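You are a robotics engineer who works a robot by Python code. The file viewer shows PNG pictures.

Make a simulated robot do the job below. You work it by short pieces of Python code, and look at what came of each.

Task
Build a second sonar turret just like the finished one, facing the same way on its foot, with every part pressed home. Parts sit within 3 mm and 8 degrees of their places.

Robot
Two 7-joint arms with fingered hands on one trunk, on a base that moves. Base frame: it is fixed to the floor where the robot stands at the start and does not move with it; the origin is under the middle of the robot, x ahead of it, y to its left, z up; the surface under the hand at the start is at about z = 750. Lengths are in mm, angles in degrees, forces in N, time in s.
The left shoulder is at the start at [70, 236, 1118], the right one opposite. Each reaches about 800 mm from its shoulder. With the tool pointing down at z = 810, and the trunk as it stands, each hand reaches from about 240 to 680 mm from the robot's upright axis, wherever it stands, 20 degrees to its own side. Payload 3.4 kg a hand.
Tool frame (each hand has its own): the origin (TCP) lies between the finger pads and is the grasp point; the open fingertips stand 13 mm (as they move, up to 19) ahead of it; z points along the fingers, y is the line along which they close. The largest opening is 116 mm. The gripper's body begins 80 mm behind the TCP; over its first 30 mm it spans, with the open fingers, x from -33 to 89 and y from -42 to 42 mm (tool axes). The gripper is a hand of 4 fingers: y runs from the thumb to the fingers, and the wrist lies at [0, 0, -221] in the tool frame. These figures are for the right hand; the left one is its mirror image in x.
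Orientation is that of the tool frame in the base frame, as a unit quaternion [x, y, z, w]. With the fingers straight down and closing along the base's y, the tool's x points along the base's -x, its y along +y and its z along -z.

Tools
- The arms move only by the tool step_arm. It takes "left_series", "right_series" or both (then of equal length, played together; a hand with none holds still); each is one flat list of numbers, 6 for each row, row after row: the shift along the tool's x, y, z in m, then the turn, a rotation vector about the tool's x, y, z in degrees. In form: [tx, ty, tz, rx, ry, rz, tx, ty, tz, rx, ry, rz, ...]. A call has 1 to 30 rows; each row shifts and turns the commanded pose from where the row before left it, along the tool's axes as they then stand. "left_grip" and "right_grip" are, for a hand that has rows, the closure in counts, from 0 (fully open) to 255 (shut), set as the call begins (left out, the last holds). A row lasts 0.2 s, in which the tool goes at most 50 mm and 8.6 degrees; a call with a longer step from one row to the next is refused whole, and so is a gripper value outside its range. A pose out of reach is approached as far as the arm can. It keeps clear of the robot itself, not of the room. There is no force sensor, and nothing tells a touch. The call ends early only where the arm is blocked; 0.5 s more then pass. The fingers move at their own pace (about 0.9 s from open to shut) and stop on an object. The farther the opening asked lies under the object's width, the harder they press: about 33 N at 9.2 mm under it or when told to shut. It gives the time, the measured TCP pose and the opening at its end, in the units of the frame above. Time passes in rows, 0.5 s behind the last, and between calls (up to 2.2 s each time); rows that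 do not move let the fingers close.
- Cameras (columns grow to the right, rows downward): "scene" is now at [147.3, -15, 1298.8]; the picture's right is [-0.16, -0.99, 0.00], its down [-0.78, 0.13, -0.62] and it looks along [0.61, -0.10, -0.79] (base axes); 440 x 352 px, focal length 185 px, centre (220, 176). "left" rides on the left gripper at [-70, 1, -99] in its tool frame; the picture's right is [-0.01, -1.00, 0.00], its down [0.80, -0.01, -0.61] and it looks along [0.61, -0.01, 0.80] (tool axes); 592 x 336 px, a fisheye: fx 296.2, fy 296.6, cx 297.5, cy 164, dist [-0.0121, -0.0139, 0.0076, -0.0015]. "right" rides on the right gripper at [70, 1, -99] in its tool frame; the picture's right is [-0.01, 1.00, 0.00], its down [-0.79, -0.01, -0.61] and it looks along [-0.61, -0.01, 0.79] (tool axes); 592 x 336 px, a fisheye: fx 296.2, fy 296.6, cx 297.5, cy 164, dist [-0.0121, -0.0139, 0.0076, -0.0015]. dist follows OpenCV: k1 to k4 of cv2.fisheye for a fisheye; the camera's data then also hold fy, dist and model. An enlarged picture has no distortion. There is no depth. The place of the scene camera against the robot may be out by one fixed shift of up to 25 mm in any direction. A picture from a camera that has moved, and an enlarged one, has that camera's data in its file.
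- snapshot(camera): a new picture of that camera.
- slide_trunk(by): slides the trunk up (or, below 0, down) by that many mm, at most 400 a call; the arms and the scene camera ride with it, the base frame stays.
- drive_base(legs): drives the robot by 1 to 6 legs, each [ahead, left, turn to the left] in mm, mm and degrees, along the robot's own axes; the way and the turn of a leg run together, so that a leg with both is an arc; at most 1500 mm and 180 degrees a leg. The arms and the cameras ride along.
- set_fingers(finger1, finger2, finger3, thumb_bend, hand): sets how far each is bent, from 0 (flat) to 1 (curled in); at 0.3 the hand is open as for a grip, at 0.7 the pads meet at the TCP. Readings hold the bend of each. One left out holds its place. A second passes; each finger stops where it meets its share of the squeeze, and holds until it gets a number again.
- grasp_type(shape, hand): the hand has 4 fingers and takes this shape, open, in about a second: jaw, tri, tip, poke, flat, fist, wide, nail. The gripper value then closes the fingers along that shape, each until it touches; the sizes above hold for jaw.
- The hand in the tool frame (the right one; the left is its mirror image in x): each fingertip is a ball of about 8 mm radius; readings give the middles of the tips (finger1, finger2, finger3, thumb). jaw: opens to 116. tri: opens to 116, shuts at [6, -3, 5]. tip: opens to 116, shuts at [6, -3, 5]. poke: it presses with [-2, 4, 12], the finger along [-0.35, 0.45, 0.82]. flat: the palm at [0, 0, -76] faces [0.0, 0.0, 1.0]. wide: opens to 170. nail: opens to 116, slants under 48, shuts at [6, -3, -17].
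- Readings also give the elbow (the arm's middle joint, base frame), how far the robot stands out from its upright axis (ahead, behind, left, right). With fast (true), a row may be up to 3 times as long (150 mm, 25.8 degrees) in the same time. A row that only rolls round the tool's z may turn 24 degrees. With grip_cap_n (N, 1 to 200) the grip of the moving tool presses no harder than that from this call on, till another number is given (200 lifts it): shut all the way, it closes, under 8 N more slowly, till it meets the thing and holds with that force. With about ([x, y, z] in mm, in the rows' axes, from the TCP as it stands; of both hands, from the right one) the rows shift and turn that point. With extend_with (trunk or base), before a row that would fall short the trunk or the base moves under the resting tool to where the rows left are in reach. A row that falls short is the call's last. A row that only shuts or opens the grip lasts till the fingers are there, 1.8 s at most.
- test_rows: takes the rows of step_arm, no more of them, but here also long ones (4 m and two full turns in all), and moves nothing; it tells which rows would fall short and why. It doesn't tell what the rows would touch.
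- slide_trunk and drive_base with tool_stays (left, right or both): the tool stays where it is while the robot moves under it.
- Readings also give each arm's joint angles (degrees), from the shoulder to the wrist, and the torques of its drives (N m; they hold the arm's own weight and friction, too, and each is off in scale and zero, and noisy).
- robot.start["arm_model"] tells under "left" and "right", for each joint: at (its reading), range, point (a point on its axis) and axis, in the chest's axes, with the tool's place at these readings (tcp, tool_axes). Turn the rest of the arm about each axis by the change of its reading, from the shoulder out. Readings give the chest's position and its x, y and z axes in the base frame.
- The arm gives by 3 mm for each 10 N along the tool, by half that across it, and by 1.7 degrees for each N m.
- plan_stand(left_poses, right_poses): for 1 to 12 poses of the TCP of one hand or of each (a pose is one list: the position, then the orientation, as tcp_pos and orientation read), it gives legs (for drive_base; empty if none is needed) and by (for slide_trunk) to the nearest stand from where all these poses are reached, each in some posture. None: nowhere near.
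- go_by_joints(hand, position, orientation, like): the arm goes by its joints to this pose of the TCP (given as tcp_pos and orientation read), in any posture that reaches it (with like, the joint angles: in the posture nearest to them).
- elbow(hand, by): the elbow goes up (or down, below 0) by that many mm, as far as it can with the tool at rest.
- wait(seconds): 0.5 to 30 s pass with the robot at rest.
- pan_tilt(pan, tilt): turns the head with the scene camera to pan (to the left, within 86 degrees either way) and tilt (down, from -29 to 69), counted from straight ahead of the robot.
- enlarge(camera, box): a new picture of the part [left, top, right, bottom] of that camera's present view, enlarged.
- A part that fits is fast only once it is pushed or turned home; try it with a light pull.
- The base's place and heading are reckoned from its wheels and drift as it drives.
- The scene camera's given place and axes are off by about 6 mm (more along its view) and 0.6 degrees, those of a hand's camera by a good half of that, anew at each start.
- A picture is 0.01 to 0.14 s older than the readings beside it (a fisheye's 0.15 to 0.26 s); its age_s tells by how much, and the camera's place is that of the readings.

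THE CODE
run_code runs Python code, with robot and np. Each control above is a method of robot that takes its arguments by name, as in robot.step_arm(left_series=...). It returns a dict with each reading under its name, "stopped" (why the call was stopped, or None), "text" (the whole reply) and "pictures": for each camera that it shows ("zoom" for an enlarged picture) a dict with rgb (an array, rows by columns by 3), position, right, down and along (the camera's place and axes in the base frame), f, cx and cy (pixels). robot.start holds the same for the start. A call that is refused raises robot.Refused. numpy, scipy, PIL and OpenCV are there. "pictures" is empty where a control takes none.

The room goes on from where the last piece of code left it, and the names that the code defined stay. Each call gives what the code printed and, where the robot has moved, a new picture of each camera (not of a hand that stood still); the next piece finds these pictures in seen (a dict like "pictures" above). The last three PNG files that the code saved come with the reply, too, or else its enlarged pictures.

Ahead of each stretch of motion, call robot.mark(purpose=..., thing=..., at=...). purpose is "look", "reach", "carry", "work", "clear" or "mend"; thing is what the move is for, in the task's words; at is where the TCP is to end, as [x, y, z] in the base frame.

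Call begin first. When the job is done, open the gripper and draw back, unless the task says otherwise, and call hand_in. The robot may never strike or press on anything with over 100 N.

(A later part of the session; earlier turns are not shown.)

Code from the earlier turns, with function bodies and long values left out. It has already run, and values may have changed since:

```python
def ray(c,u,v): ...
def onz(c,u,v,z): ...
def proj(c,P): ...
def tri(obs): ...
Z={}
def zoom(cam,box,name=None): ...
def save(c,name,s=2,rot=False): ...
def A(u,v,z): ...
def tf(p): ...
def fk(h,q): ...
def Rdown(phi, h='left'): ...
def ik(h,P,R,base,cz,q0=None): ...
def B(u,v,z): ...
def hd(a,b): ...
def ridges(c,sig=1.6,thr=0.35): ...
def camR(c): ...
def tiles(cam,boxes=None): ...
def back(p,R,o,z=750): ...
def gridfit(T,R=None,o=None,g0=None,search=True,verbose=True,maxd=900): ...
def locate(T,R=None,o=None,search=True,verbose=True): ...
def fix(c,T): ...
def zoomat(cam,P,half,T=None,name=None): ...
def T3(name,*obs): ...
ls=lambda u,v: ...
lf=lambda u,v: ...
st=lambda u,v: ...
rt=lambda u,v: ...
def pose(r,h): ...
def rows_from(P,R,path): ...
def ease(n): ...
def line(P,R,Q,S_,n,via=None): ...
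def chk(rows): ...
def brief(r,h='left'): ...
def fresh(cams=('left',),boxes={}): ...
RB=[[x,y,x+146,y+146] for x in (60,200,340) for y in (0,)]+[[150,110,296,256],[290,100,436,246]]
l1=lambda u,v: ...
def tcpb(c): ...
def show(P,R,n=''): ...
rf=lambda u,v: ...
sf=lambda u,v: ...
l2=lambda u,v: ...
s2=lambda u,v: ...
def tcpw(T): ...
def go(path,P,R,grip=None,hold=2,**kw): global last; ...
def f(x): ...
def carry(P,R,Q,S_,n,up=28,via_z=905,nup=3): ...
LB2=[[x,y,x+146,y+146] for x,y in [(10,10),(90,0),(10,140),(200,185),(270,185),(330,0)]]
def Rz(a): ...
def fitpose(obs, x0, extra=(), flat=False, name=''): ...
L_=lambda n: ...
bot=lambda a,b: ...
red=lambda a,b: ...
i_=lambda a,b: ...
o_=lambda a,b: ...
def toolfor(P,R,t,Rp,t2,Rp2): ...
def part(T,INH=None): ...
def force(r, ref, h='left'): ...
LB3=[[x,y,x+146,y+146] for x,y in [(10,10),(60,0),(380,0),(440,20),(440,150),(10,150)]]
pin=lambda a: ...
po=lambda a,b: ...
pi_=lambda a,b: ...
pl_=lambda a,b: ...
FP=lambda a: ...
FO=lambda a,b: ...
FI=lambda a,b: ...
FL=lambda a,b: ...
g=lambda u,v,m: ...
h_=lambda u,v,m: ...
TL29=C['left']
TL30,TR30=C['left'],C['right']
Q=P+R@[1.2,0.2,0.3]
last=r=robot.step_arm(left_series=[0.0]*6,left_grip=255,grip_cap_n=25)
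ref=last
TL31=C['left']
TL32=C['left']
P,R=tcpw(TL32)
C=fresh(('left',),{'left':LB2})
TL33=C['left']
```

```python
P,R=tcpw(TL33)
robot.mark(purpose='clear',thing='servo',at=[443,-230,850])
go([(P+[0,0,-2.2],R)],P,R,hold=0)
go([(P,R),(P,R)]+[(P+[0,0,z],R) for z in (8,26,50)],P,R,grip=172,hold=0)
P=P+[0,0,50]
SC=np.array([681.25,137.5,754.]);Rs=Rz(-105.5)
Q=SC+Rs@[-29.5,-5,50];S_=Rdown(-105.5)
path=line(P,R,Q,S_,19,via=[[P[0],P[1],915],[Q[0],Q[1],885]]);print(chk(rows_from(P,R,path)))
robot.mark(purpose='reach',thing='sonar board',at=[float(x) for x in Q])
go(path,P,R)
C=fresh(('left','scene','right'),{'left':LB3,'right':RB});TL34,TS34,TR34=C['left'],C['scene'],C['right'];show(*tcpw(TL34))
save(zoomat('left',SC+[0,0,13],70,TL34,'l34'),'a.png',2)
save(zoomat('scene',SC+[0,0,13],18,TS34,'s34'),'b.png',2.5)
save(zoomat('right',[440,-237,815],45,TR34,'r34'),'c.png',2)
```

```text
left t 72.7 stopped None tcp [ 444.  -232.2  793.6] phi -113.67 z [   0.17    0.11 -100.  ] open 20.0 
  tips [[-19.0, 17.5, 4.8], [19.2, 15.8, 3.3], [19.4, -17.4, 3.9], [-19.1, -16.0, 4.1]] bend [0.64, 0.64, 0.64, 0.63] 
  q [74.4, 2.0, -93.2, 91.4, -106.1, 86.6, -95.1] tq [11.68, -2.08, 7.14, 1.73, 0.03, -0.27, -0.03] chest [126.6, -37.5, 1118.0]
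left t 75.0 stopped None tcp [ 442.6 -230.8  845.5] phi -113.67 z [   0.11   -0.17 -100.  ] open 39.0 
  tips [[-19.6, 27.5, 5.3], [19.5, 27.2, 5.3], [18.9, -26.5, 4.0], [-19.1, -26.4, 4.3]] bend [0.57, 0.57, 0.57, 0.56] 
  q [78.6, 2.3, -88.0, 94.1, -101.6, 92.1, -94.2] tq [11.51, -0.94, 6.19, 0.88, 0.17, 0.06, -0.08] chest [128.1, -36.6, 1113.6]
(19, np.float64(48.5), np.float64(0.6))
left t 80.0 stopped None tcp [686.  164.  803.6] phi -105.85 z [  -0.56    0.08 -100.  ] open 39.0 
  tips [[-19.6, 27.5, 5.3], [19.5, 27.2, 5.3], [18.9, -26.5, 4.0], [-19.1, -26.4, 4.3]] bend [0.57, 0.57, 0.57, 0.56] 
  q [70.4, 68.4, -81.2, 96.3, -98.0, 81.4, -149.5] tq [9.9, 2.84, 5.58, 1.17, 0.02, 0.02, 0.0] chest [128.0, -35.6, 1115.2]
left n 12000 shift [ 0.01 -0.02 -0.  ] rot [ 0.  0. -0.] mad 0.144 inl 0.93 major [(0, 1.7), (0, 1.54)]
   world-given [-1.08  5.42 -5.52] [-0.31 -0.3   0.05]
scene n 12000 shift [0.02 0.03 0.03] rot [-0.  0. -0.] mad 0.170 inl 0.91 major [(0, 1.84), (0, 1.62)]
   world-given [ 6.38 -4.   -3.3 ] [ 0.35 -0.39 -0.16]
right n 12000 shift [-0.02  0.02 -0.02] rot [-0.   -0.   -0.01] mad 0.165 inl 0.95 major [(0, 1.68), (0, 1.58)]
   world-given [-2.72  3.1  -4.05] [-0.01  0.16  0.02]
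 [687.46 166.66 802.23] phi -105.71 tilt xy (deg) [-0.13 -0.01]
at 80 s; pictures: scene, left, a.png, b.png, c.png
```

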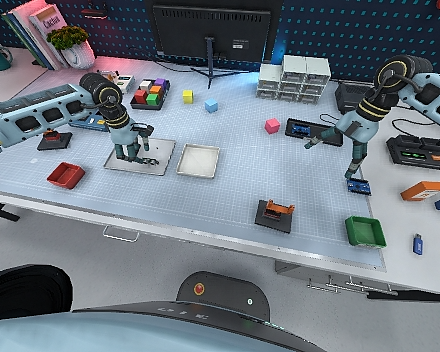

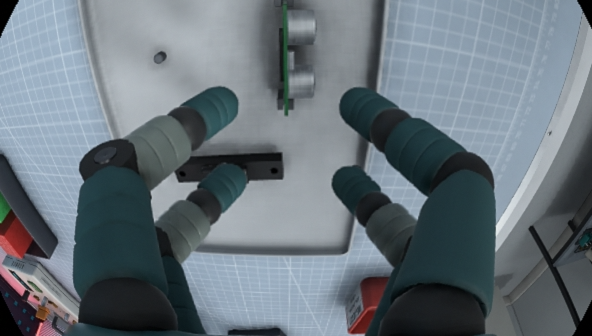

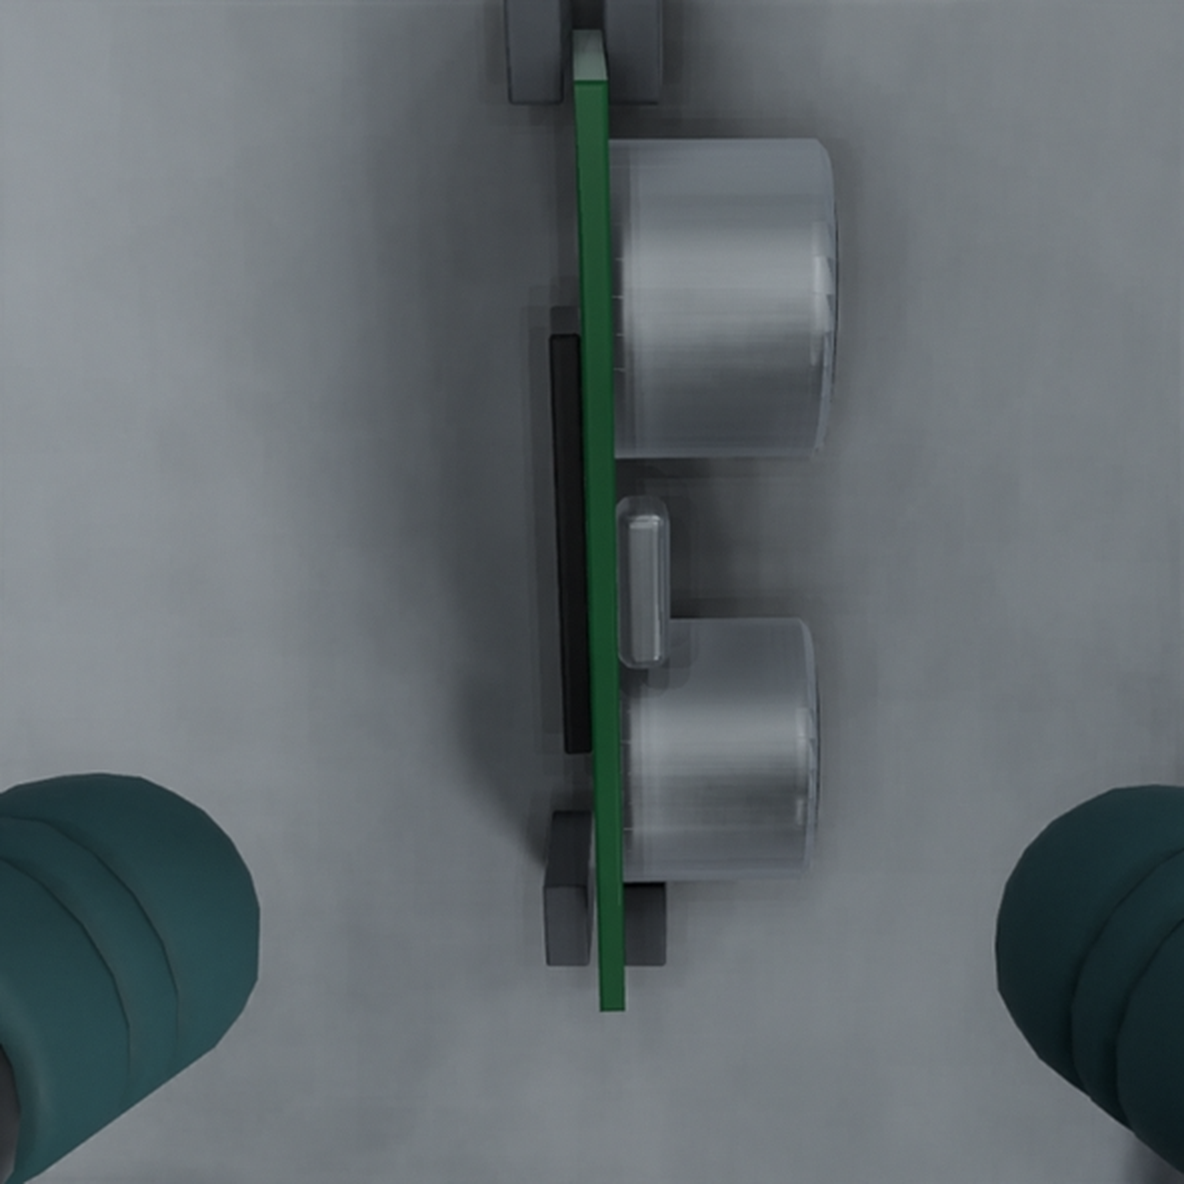

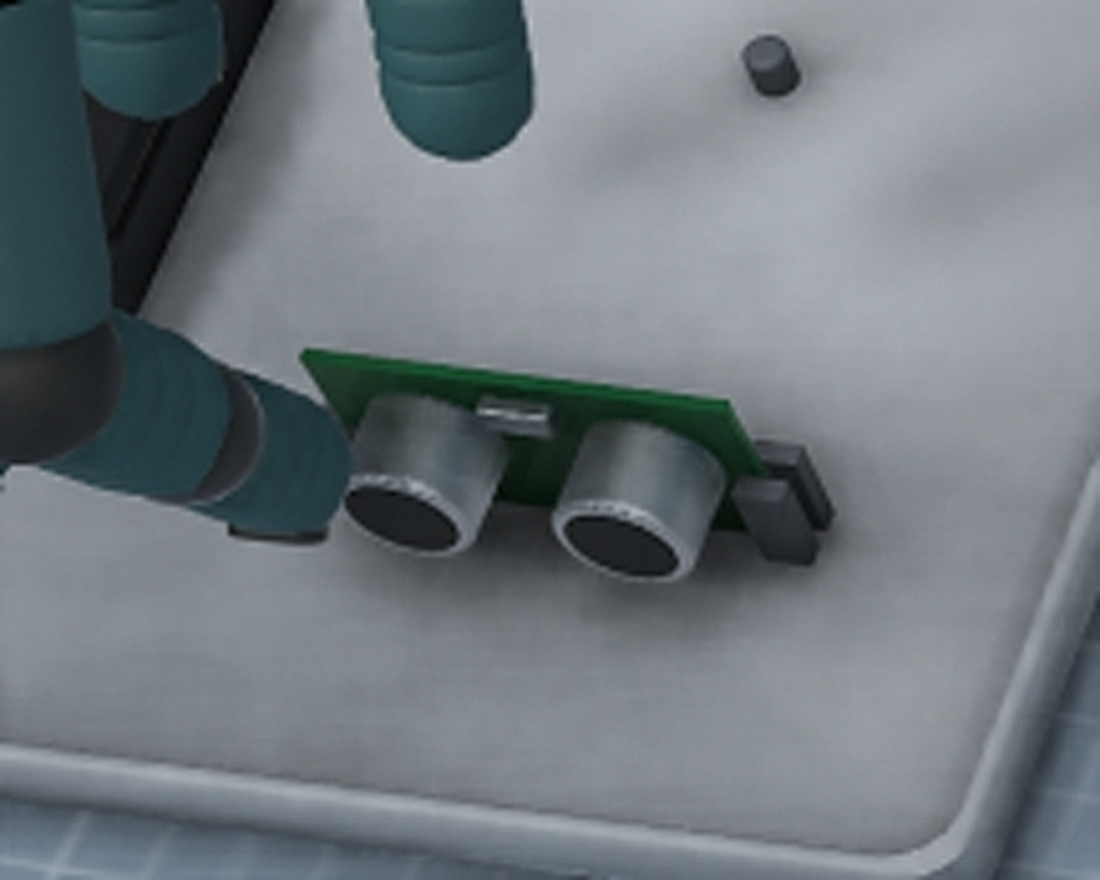

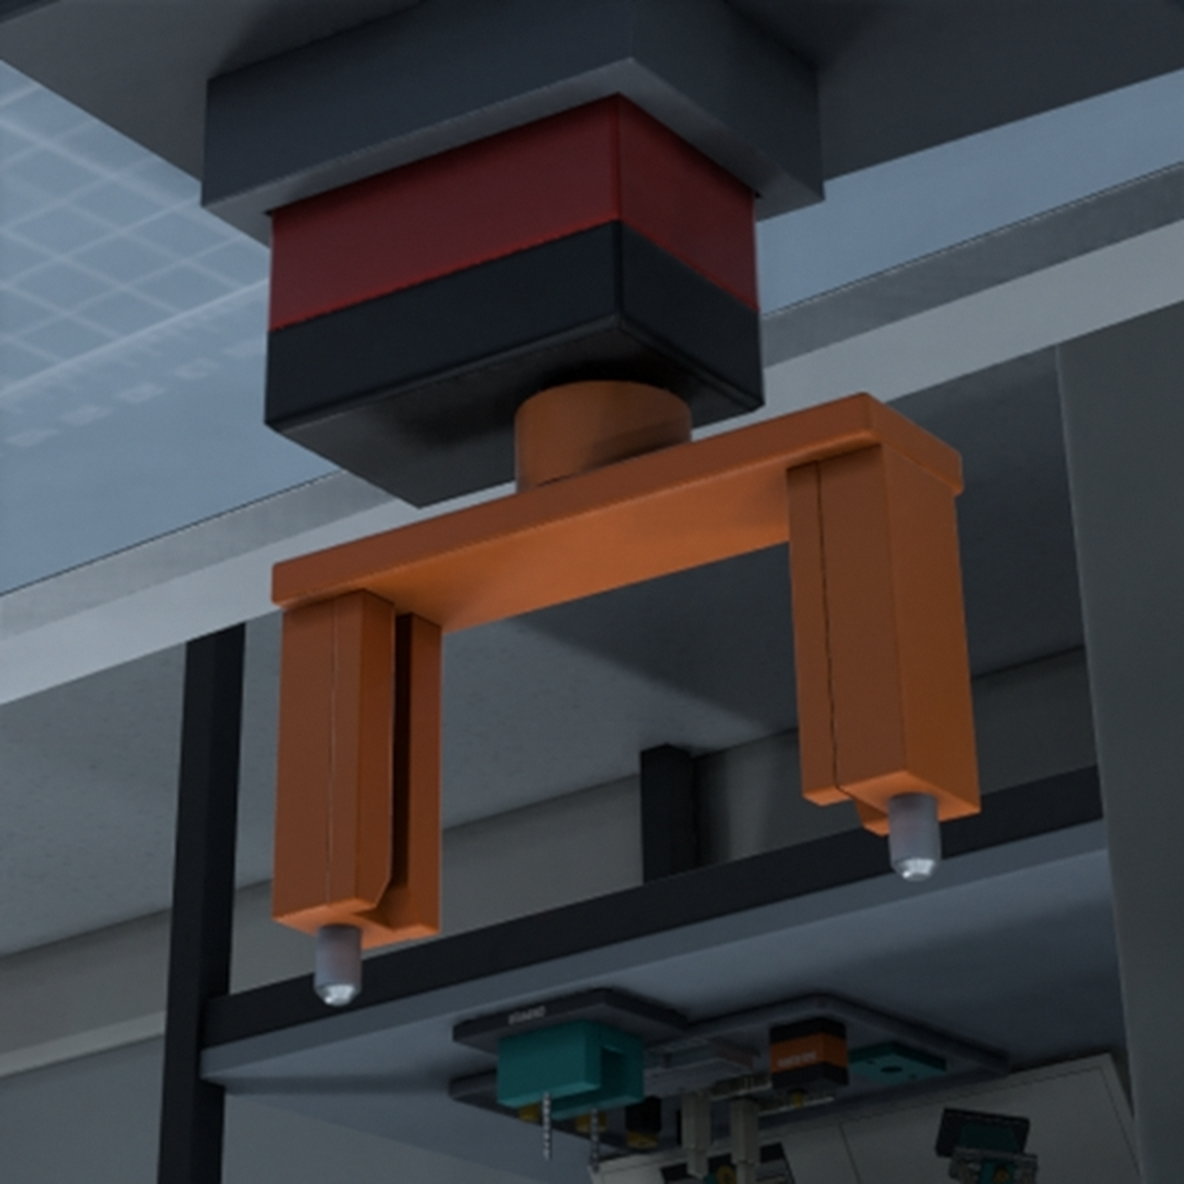

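```python
l,l0=L_('l34'),L_('l0_fork');s_=lambda u,v,m:('s34',2.5,u,v,m)
bt=lambda a,b:(lambda e:(e[0]*a,e[1]*b,26));bb=lambda a,b:(lambda e:(e[0]*a,e[1]*b,e[2]));ch=lambda a:(lambda e:(e[3]*a,e[4],e[5]));cn=lambda a:(lambda e:(e[6]*a,e[7],e[8]))
obs=[l(574,80,bt(1,1)),l(608,80,bt(1,-1)),l(600,1011,bt(-1,1)),l(625,1011,bt(-1,-1)),l(573,31,bb(1,1)),l(602,31,bb(1,-1)),l(549,336,ch(1)),l(565,753,ch(-1)),l(835,297,cn(1)),l(818,752,cn(-1)),
s_(301,357,bt(-1,-1)),s_(304,349,bt(-1,1)),s_(729,409,bt(1,-1)),s_(727,400,bt(1,1)),s_(402,519,cn(-1)),s_(622,545,cn(1)),
l0(526,1019,bt(-1,1)),l0(526,1032,bt(-1,-1)),l0(975,1003,bt(1,1)),l0(974,1015,bt(1,-1)),l0(664,966,ch(-1)),l0(873,958,ch(1))]
sn,snR=fitpose(obs,[681,137,754,-105.5],[25,.8,0,12,2.5,17,13,-13,13],name='sonar')
r_=L_('r34');l=L_('l23')
obs=[r_(916,875,FP(1)),r_(337,1000,FP(-1)),r_(906,770,FO(1,1)),r_(980,811,FO(1,-1)),r_(803,795,FI(1,1)),r_(273,920,FO(-1,1)),r_(376,902,FI(-1,1)),r_(440,932,FI(-1,-1)),r_(872,433,FL(1,1)),r_(963,489,FL(1,-1)),r_(273,601,FL(-1,1))]
fkp,fkR=fitpose(obs,[439.5,-239.4,802,-113.6],flat=True,name='fork on servo')
```

```text
sonar pos [681.95 136.93 753.81] yaw -105.22 up xy(deg) [-1.64  0.94] extra [ 25.06   0.7    4.84  11.87   2.46  17.05  13.14 -13.26  14.5 ] 
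   err [0.19 0.42 0.13 0.29 0.11 0.11 0.02 0.05 0.31 0.31 0.3  0.07 0.56 0.14 0.41 0.34 0.19 0.39 0.15 0.5  0.02 0.06]
fork on servo pos [ 439.09 -238.8   802.22] yaw -112.72 up xy(deg) [0. 0.] extra [] 
   err [0.15 0.29 0.21 0.1  0.14 0.08 1.52 0.11 0.42 0.19 0.1 ]
at 80 s; pictures: none, as the robot has not moved
```

```python
S_=Rdown(-105.3);PIN=sn+snR@[-9.5,-5.4,13.3]
Q=PIN-S_@[-19,0.5,4.7];print(Q)
P,R=tcpw(TL34)
robot.mark(purpose='reach',thing='sonar board',at=[float(x) for x in Q])
go(line(P,R,Q+[0,0,1.5],S_,5),P,R,grip=180)
C=fresh(('left',),{'left':LB3});TL35=C['left'];P,R=tcpw(TL35);show(P,R);print('pinch point in tool',R.T@(PIN-P))
Z['l35']=fix(zoom('left',[200,0,380,180]),TL35);save(Z['l35'],'a.png',2)
save(zoomat('scene',SC+[0,15,13],22,TS34,'s35'),'b.png',2.5)
```

```text
[683.39 166.19 771.55]
left t 81.7 stopped None tcp [680.9 164.8 774.9] phi -105.27 z [  -0.88   -0.17 -100.  ] open 33.7 
  tips [[-19.6, 24.6, 5.5], [19.1, 24.4, 4.7], [18.8, -25.7, 4.8], [-19.3, -24.9, 5.0]] bend [0.58, 0.58, 0.59, 0.58] 
  q [67.4, 67.7, -82.5, 95.6, -99.6, 77.6, -148.7] tq [9.46, 3.99, 5.9, 0.8, 0.15, 0.04, -0.01] chest [127.9, -35.5, 1115.2]
left n 12000 shift [-0.01 -0.02 -0.  ] rot [-0. -0.  0.] mad 0.158 inl 0.93 major [(0, 1.59), (0, 1.48)]
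   world-given [-1.52  4.34 -6.22] [-0.35 -0.27 -0.09]
 [682.31 165.4  773.82] phi -105.24 tilt xy (deg) [-0.24  0.01]
pinch point in tool [-17.95   1.34   6.98]
at 82 s; pictures: scene, left, a.png, b.png
```

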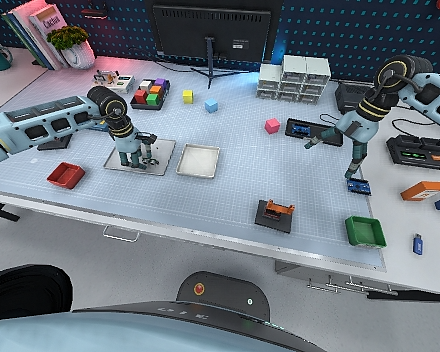

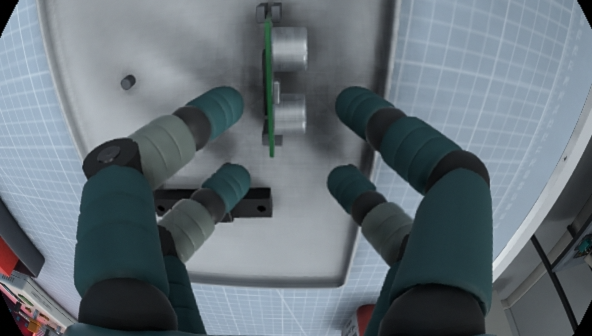

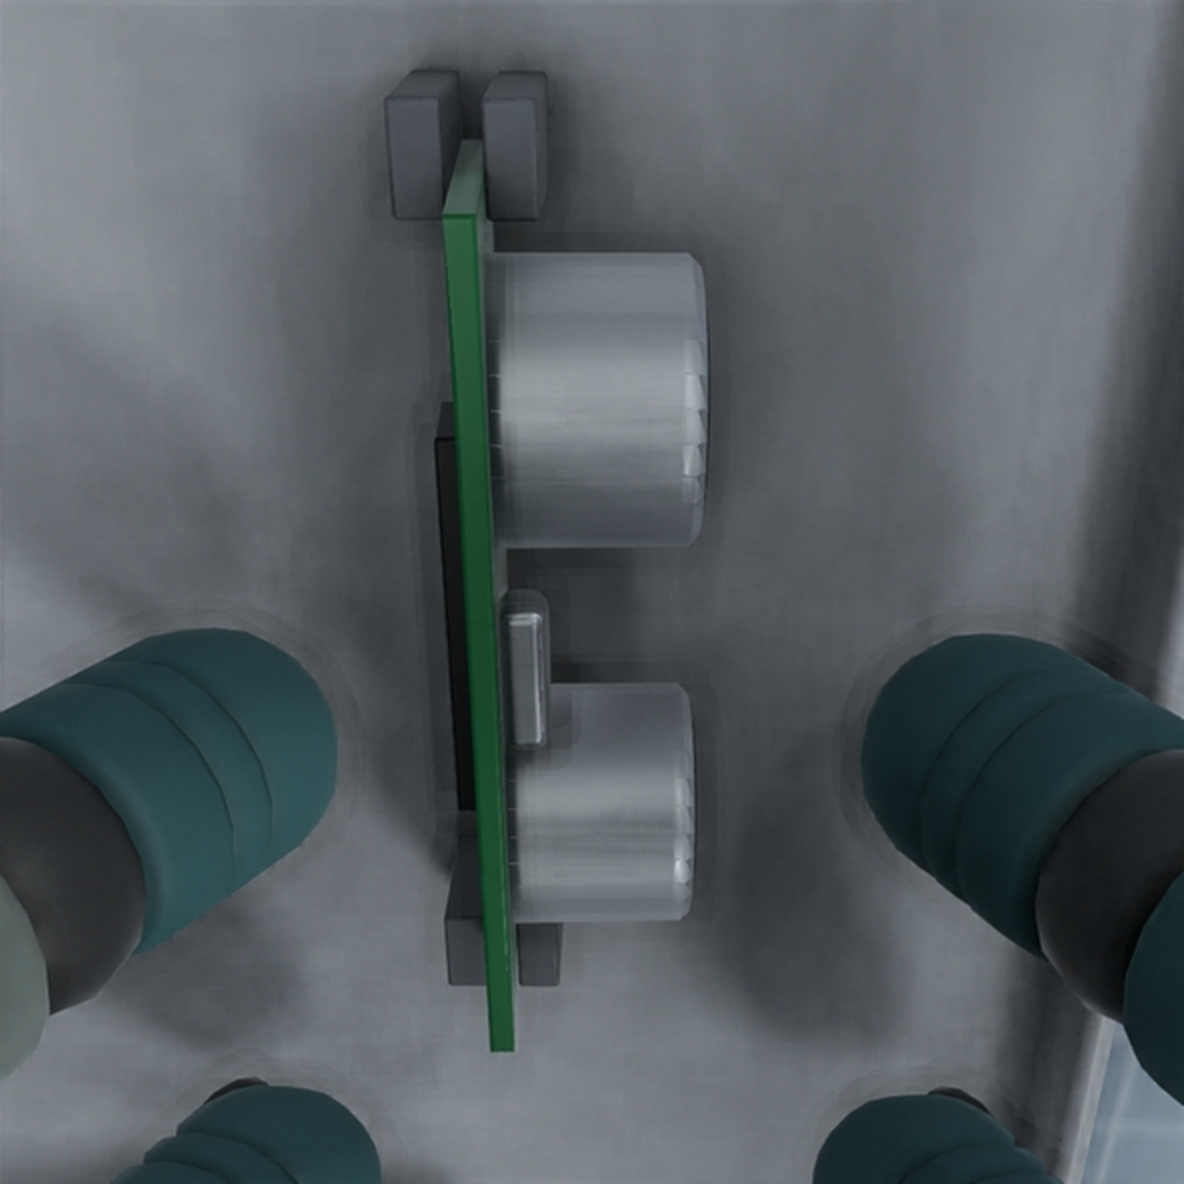

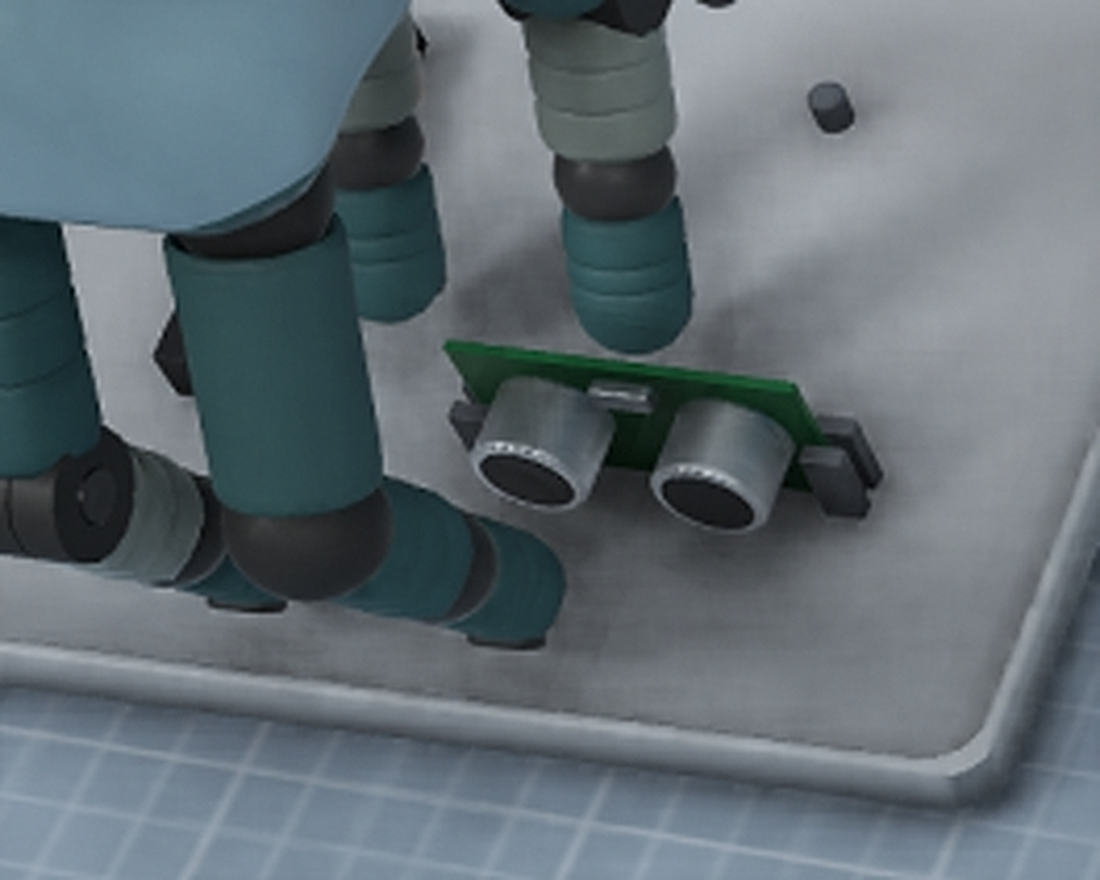

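```python
go(line(P,R,P+R@[1.1,1.3,2.3],R,2),P,R)
C=fresh(('left',),{'left':LB3});TL36=C['left'];P,R=tcpw(TL36);show(P,R);print('pinch point in tool',R.T@(PIN-P))
Z['l36']=fix(zoom('left',[200,0,380,180]),TL36);save(Z['l36'],'a.png',2)
```

```text
left t 82.6 stopped None tcp [681.4 166.5 772.4] phi -105.27 z [  -0.88   -0.17 -100.  ] open 33.7 
  tips [[-19.6, 24.6, 5.5], [19.1, 24.4, 4.7], [18.8, -25.7, 4.8], [-19.3, -24.9, 5.0]] bend [0.58, 0.58, 0.59, 0.58] 
  q [67.2, 67.6, -82.5, 95.1, -99.7, 77.4, -149.0] tq [9.0, 3.32, 5.64, 0.96, 0.1, -0.01, 0.01] chest [128.0, -35.5, 1115.2]
left n 12000 shift [-0.   -0.01 -0.  ] rot [ 0. -0.  0.] mad 0.154 inl 0.94 major [(0, 1.62), (0, 1.52)]
   world-given [-2.36  4.3  -4.89] [-0.27 -0.27 -0.08]
 [683.37 166.54 771.95] phi -105.25 tilt xy (deg) [-0.25  0.  ]
pinch point in tool [-19.33   0.62   5.11]
at 83 s; pictures: scene, a.png
```

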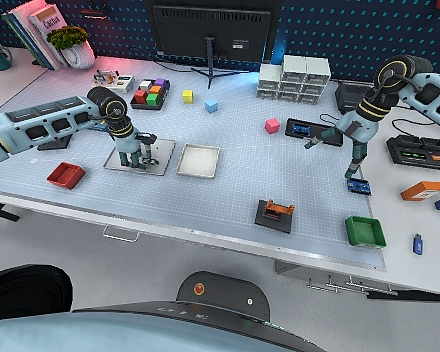

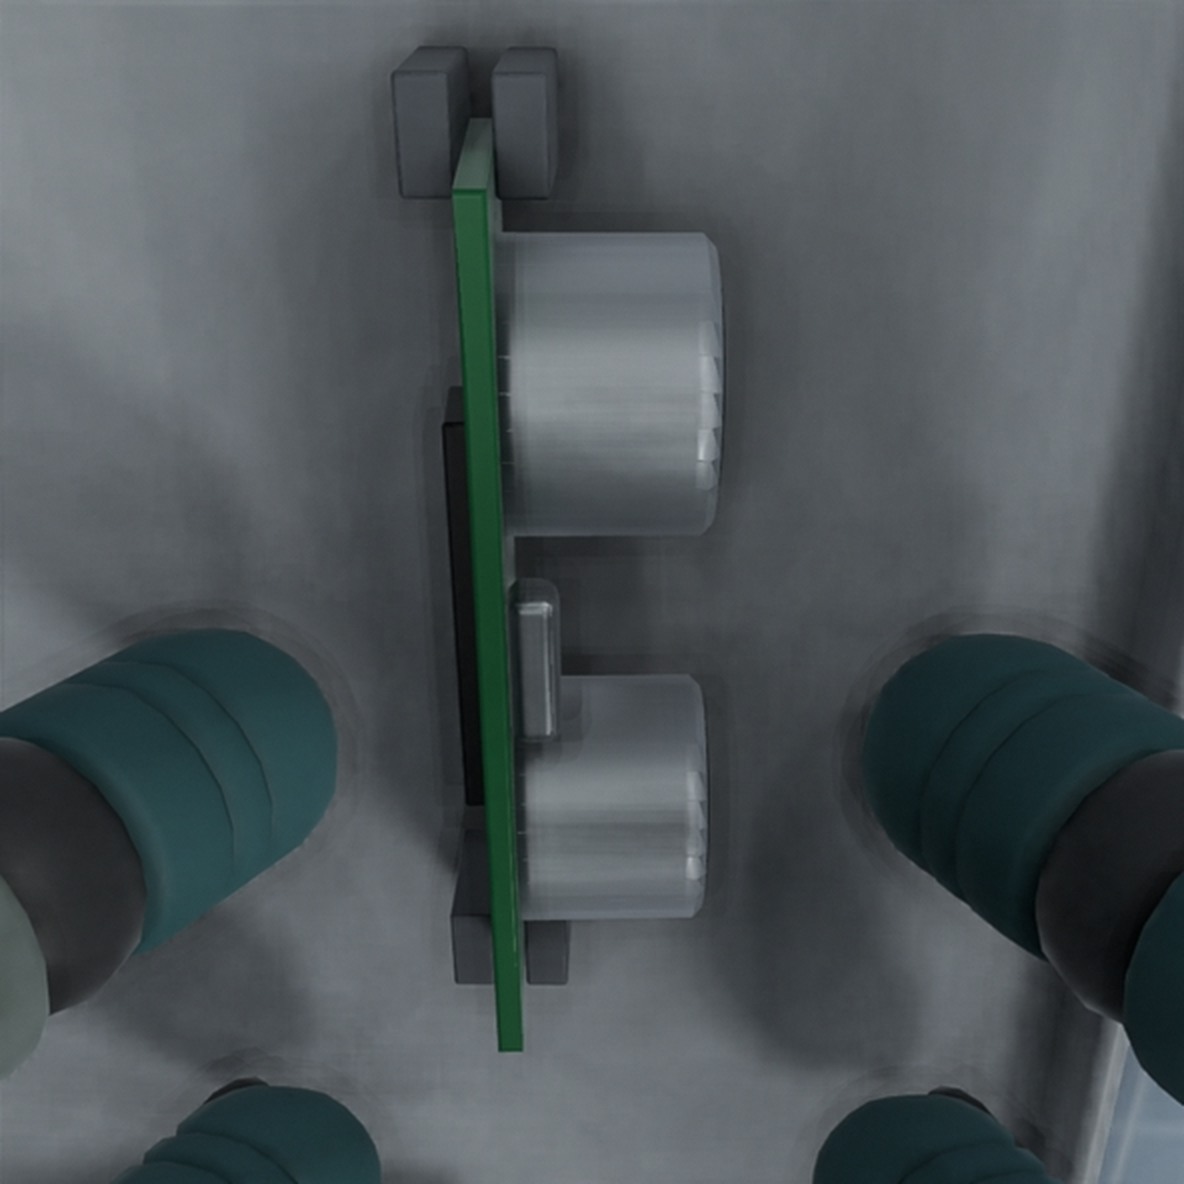

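```python
last=r=robot.step_arm(left_series=[0.0]*6,left_grip=255,grip_cap_n=7);brief(r)
Z['l37']=fix(zoom('left',[200,0,400,200]),TL36);save(Z['l37'],'a.png',2)
save(zoomat('scene',SC+[0,15,13],22,TS34,'s37'),'b.png',2.5)
```

```text
left t 84.3 stopped None tcp [681.4 166.5 772.3] phi -105.27 z [  -0.72   -0.05 -100.  ] open 6.5 
  tips [[-19.2, 14.5, 5.0], [19.0, 5.9, 5.5], [19.7, -7.3, 5.3], [-19.1, -12.7, 4.1]] bend [0.65, 0.71, 0.7, 0.66] 
  q [67.2, 67.6, -82.5, 95.1, -99.7, 77.4, -149.0] tq [9.36, 3.6, 5.89, 0.98, 0.0, -0.04, -0.03] chest [128.0, -35.5, 1115.2]
at 84 s; pictures: scene, left, a.png, b.png
```

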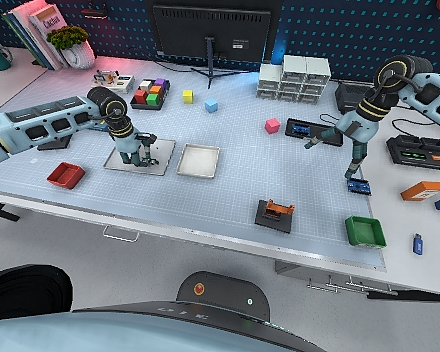

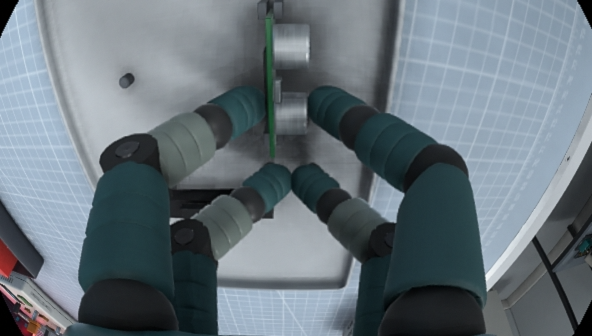

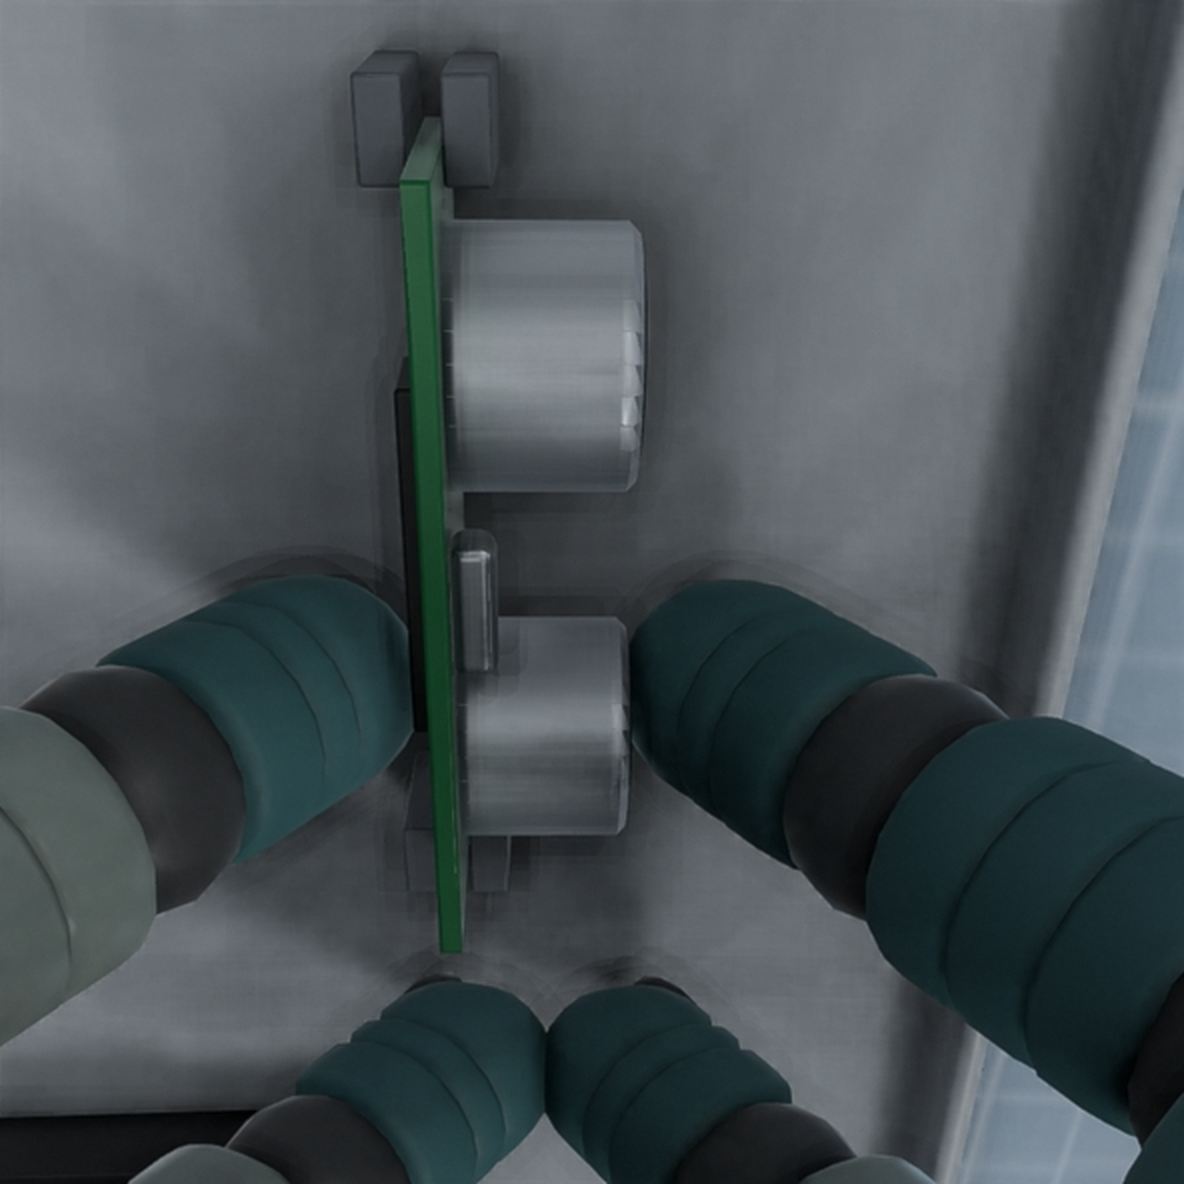

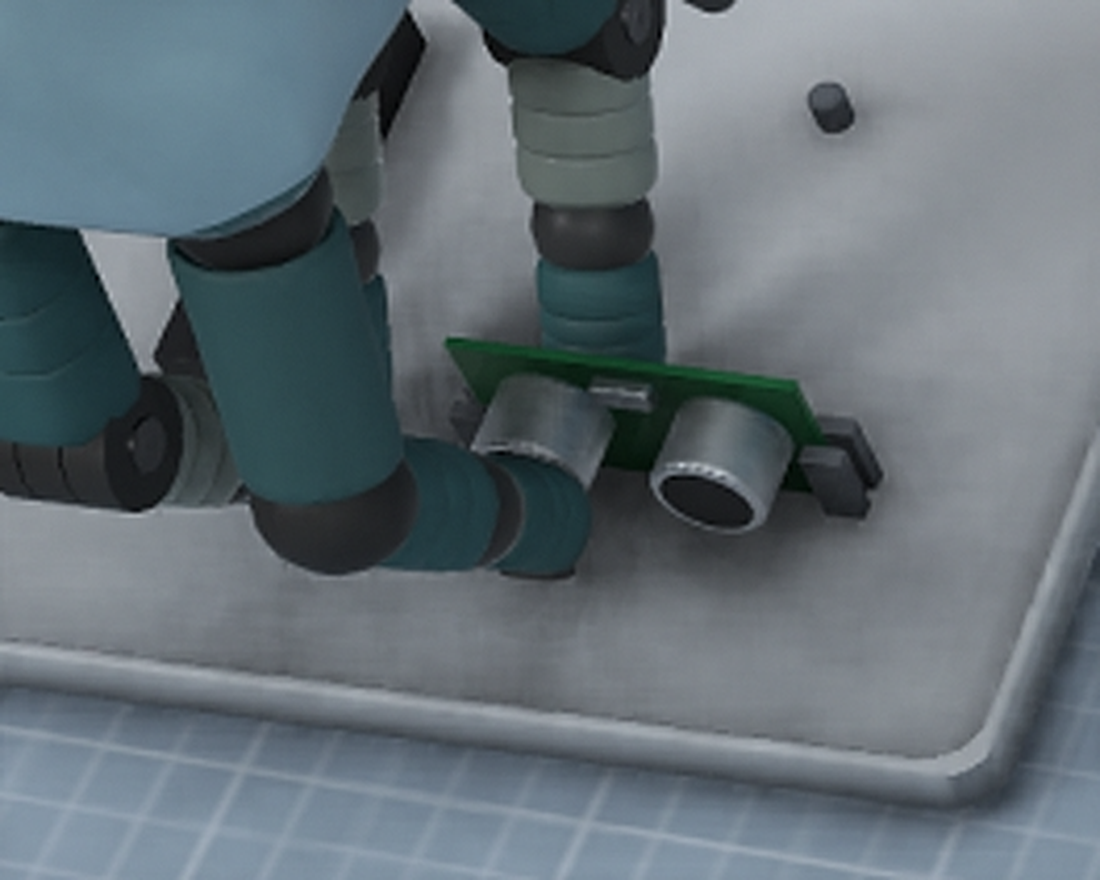

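```python
last=r=robot.step_arm(left_series=[0.0]*12,left_grip=255,grip_cap_n=26);brief(r)
P,R=tcpw(TL36)
robot.mark(purpose='carry',thing='sonar board',at=[683,166,800])
go([(P+[0,0,z],R) for z in (3,8,15,22,27)],P,R)
C=fresh(('left',),{'left':LB3});TL38=C['left'];P,R=tcpw(TL38);show(P,R)
Z['l38']=fix(zoom('left',[200,0,400,200]),TL38);save(Z['l38'],'a.png',2)
save(zoomat('scene',SC+[0,15,40],22,TS34,'s38'),'b.png',2.5)
```

```text
left t 84.9 stopped None tcp [681.4 166.6 772.4] phi -105.27 z [  -0.72   -0.05 -100.  ] open 7.2 
  tips [[-18.7, 13.3, 3.9], [19.0, 4.5, 3.5], [18.8, -6.0, 2.9], [-18.9, -11.3, 4.9]] bend [0.66, 0.72, 0.71, 0.66] 
  q [67.2, 67.6, -82.5, 95.1, -99.7, 77.4, -149.0] tq [8.99, 3.42, 5.71, 0.99, 0.08, 0.03, 0.0] chest [128.0, -35.5, 1115.2]
left t 86.4 stopped None tcp [681.5 165.6 797.4] phi -105.27 z [  -0.88   -0.17 -100.  ] open 7.2 
  tips [[-18.7, 13.3, 3.9], [19.0, 4.5, 3.5], [18.8, -6.0, 2.9], [-18.9, -11.3, 4.9]] bend [0.66, 0.72, 0.71, 0.66] 
  q [69.3, 69.0, -80.9, 97.1, -98.4, 80.8, -148.8] tq [9.87, 3.15, 6.03, 0.6, 0.1, 0.04, 0.0] chest [127.9, -35.5, 1115.2]
left n 12000 shift [-0. -0. -0.] rot [ 0. -0.  0.] mad 0.148 inl 0.93 major [(0, 1.69), (0, 1.44)]
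   world-given [-1.95  3.74 -6.61] [-0.2  -0.29 -0.1 ]
 [683.15 166.86 796.55] phi -105.25 tilt xy (deg) [-0.15 -0.01]
at 86 s; pictures: scene, left, a.png, b.png
```

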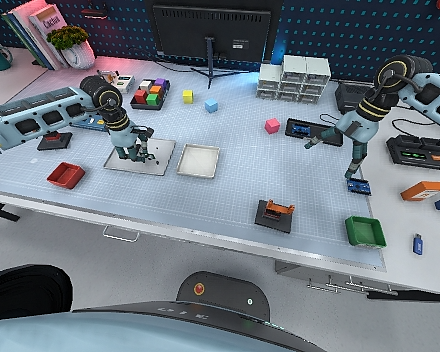

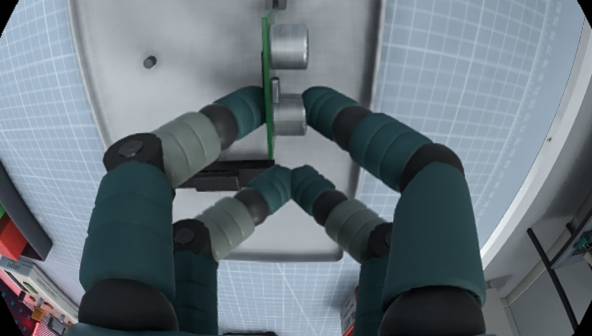

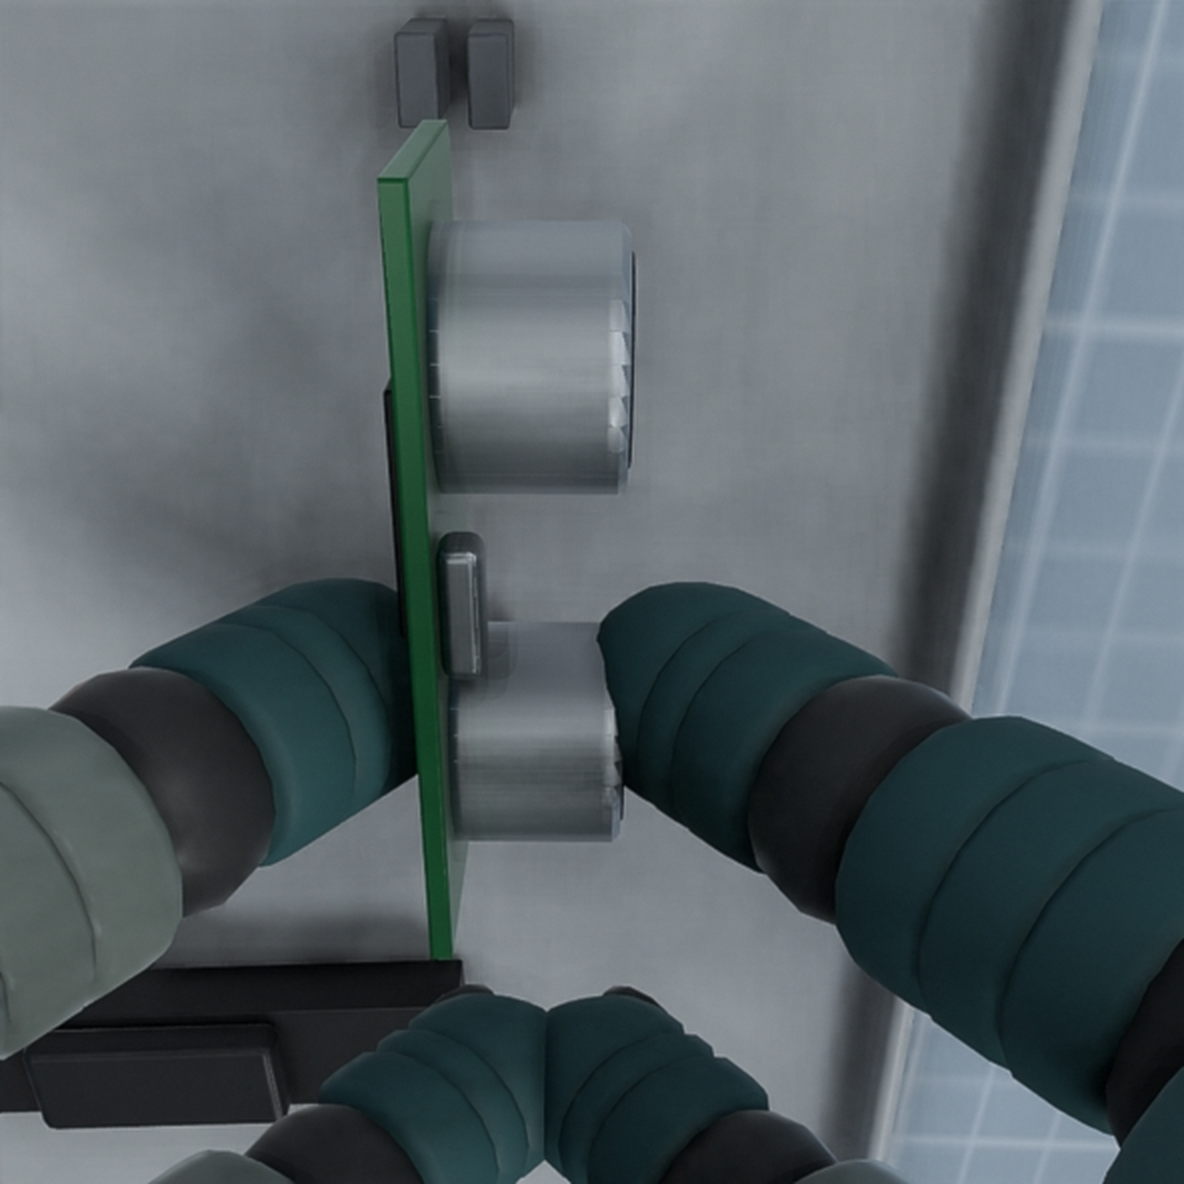

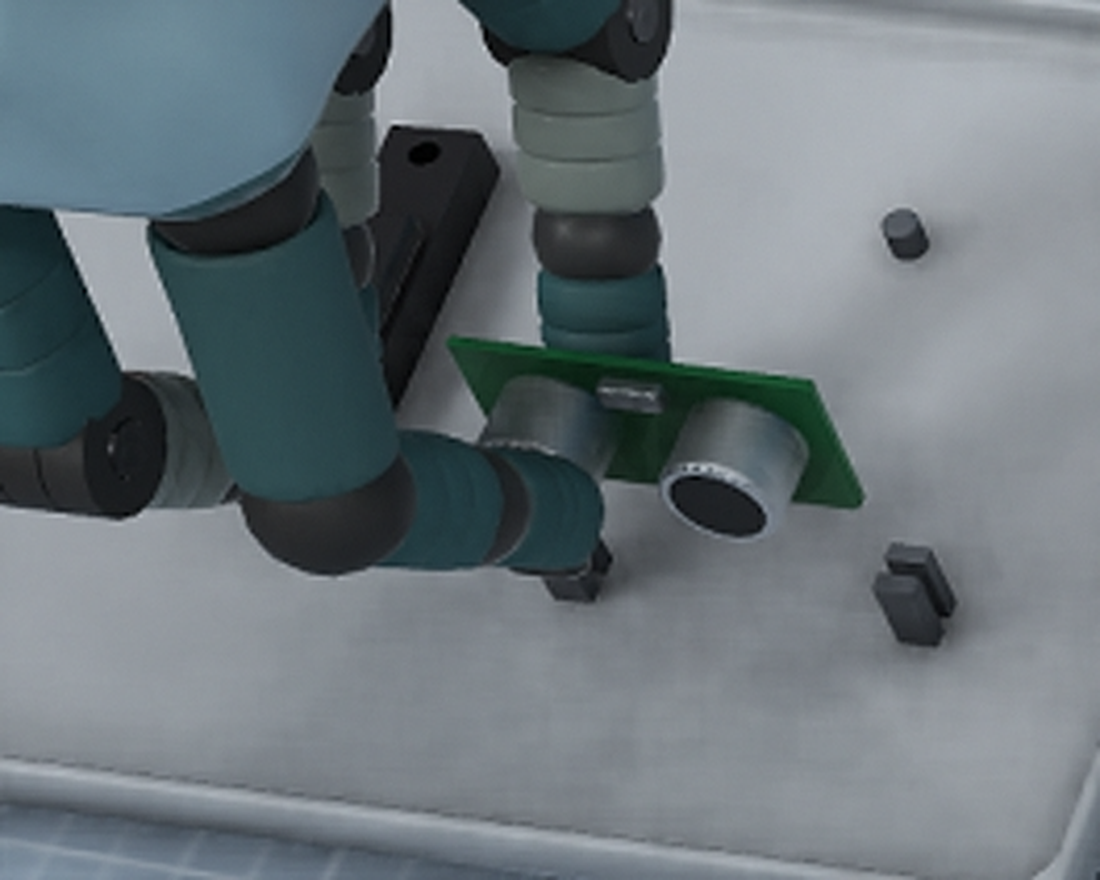

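```python
l=L_('l38');s_=lambda u,v,m:('s38',2.5,u,v,m)
BT=lambda a,b:(25*a,.75*b,26);bb=lambda a,b:(lambda e:(25*a,.75*b,e[0]))
obs=[l(377,179,BT(1,1)),l(407,179,BT(1,-1)),l(431,959,BT(-1,1)),l(452,959,BT(-1,-1)),l(423,121,bb(1,1)),l(444,121,bb(1,-1)),l(385,392,(11.9,2.46,17.05)),l(634,360,lambda e:(13.1,-13.3,e[1])),
s_(447,345,BT(-1,-1)),s_(450,337,BT(-1,1)),s_(812,389,BT(1,-1)),s_(810,380,BT(1,1)),s_(864,499,bb(1,-1)),s_(718,506,lambda e:(13.1,-13.3,e[1]))]
t,Rp=fitpose(obs,[681,137,780,-105.5],[2,13],name='sonar')
INH=(R.T@(t-P),R.T@Rp);print(INH[0])
FORK=np.array([439.5,-239.3,802.2])
Q,S_=toolfor(P,R,t,Rp,FORK+[0,0,54],Rz(-113.5));show(Q,S_)
path=line(P,R,Q,S_,21,via=[[P[0],P[1],900],[Q[0],Q[1],925]]);print(chk(rows_from(P,R,path)))
print(robot.test_rows(left_series=rows_from(P,R,path))['text'])
```

```text
sonar pos [681.37 137.19 780.47] yaw -104.95 up xy(deg) [ 0.61 -0.32] extra [ 2.6  14.66] 
   err [0.06 0.08 0.27 0.29 0.27 0.2  0.16 0.33 0.19 0.22 0.24 0.48 0.19 0.1 ]
[-29.08   6.12  16.09]
 [ 445.52 -210.11  872.14] phi -113.80 tilt xy (deg) [ 0.41 -0.39]
(21, np.float64(42.4), np.float64(0.5))
every row is in reach
left fingertips at the last pose, as now bent (base frame): [[450.0, -235.0, 872.0], [456.0, -196.0, 872.0], [447.0, -192.0, 872.0], [427.0, -225.0, 872.0]]
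at 86 s; pictures: scene
```

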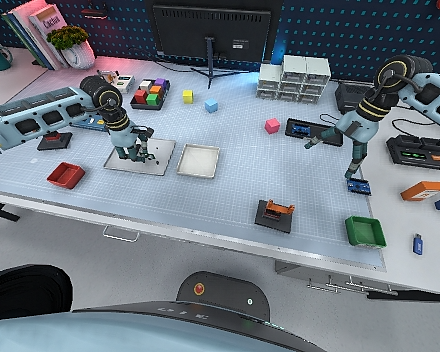

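```python
robot.mark(purpose='carry',thing='sonar board',at=[float(x) for x in Q])
go(path,P,R)
C=fresh(('left','right'),{'left':LB2,'right':RB});TL39,TR39=C['left'],C['right'];part(TL39)
Z['l39']=fix(zoom('left',[200,0,380,180]),TL39);save(Z['l39'],'a.png',2)
save(zoomat('right',[440,-239,852],50,TR39,'r39'),'b.png',2)
```

```text
left t 92.0 stopped None tcp [ 444.5 -212.5  874.7] phi -113.92 z [   0.49   -0.39 -100.  ] open 7.2 
  tips [[-19.7, 12.9, 3.9], [19.0, 4.5, 3.5], [18.8, -6.0, 2.9], [-18.9, -11.3, 4.9]] bend [0.66, 0.72, 0.71, 0.66] 
  q [80.5, 6.0, -85.2, 99.8, -99.2, 95.1, -92.7] tq [10.45, 0.02, 6.14, 1.0, -0.05, -0.17, 0.06] chest [127.6, -36.4, 1117.4]
left n 12000 shift [ 0.01  0.01 -0.01] rot [ 0. -0. -0.] mad 0.151 inl 0.92 major [(0, 1.79), (0, 1.65)]
   world-given [-1.59  5.3  -6.11] [-0.34 -0.13  0.01]
right n 12000 shift [-0.02 -0.03 -0.01] rot [ 0.01 -0.   -0.  ] mad 0.162 inl 0.96 major [(0, 1.71), (0, 1.5)]
   world-given [-2.7   2.46 -4.62] [ 0.04  0.11 -0.07]
part [ 438.98 -240.27  858.71] yaw -113.49 up [-0.04 -0.22]  tcp [ 444.99 -211.14  874.77]
at 92 s; pictures: scene, left, a.png, b.png
```

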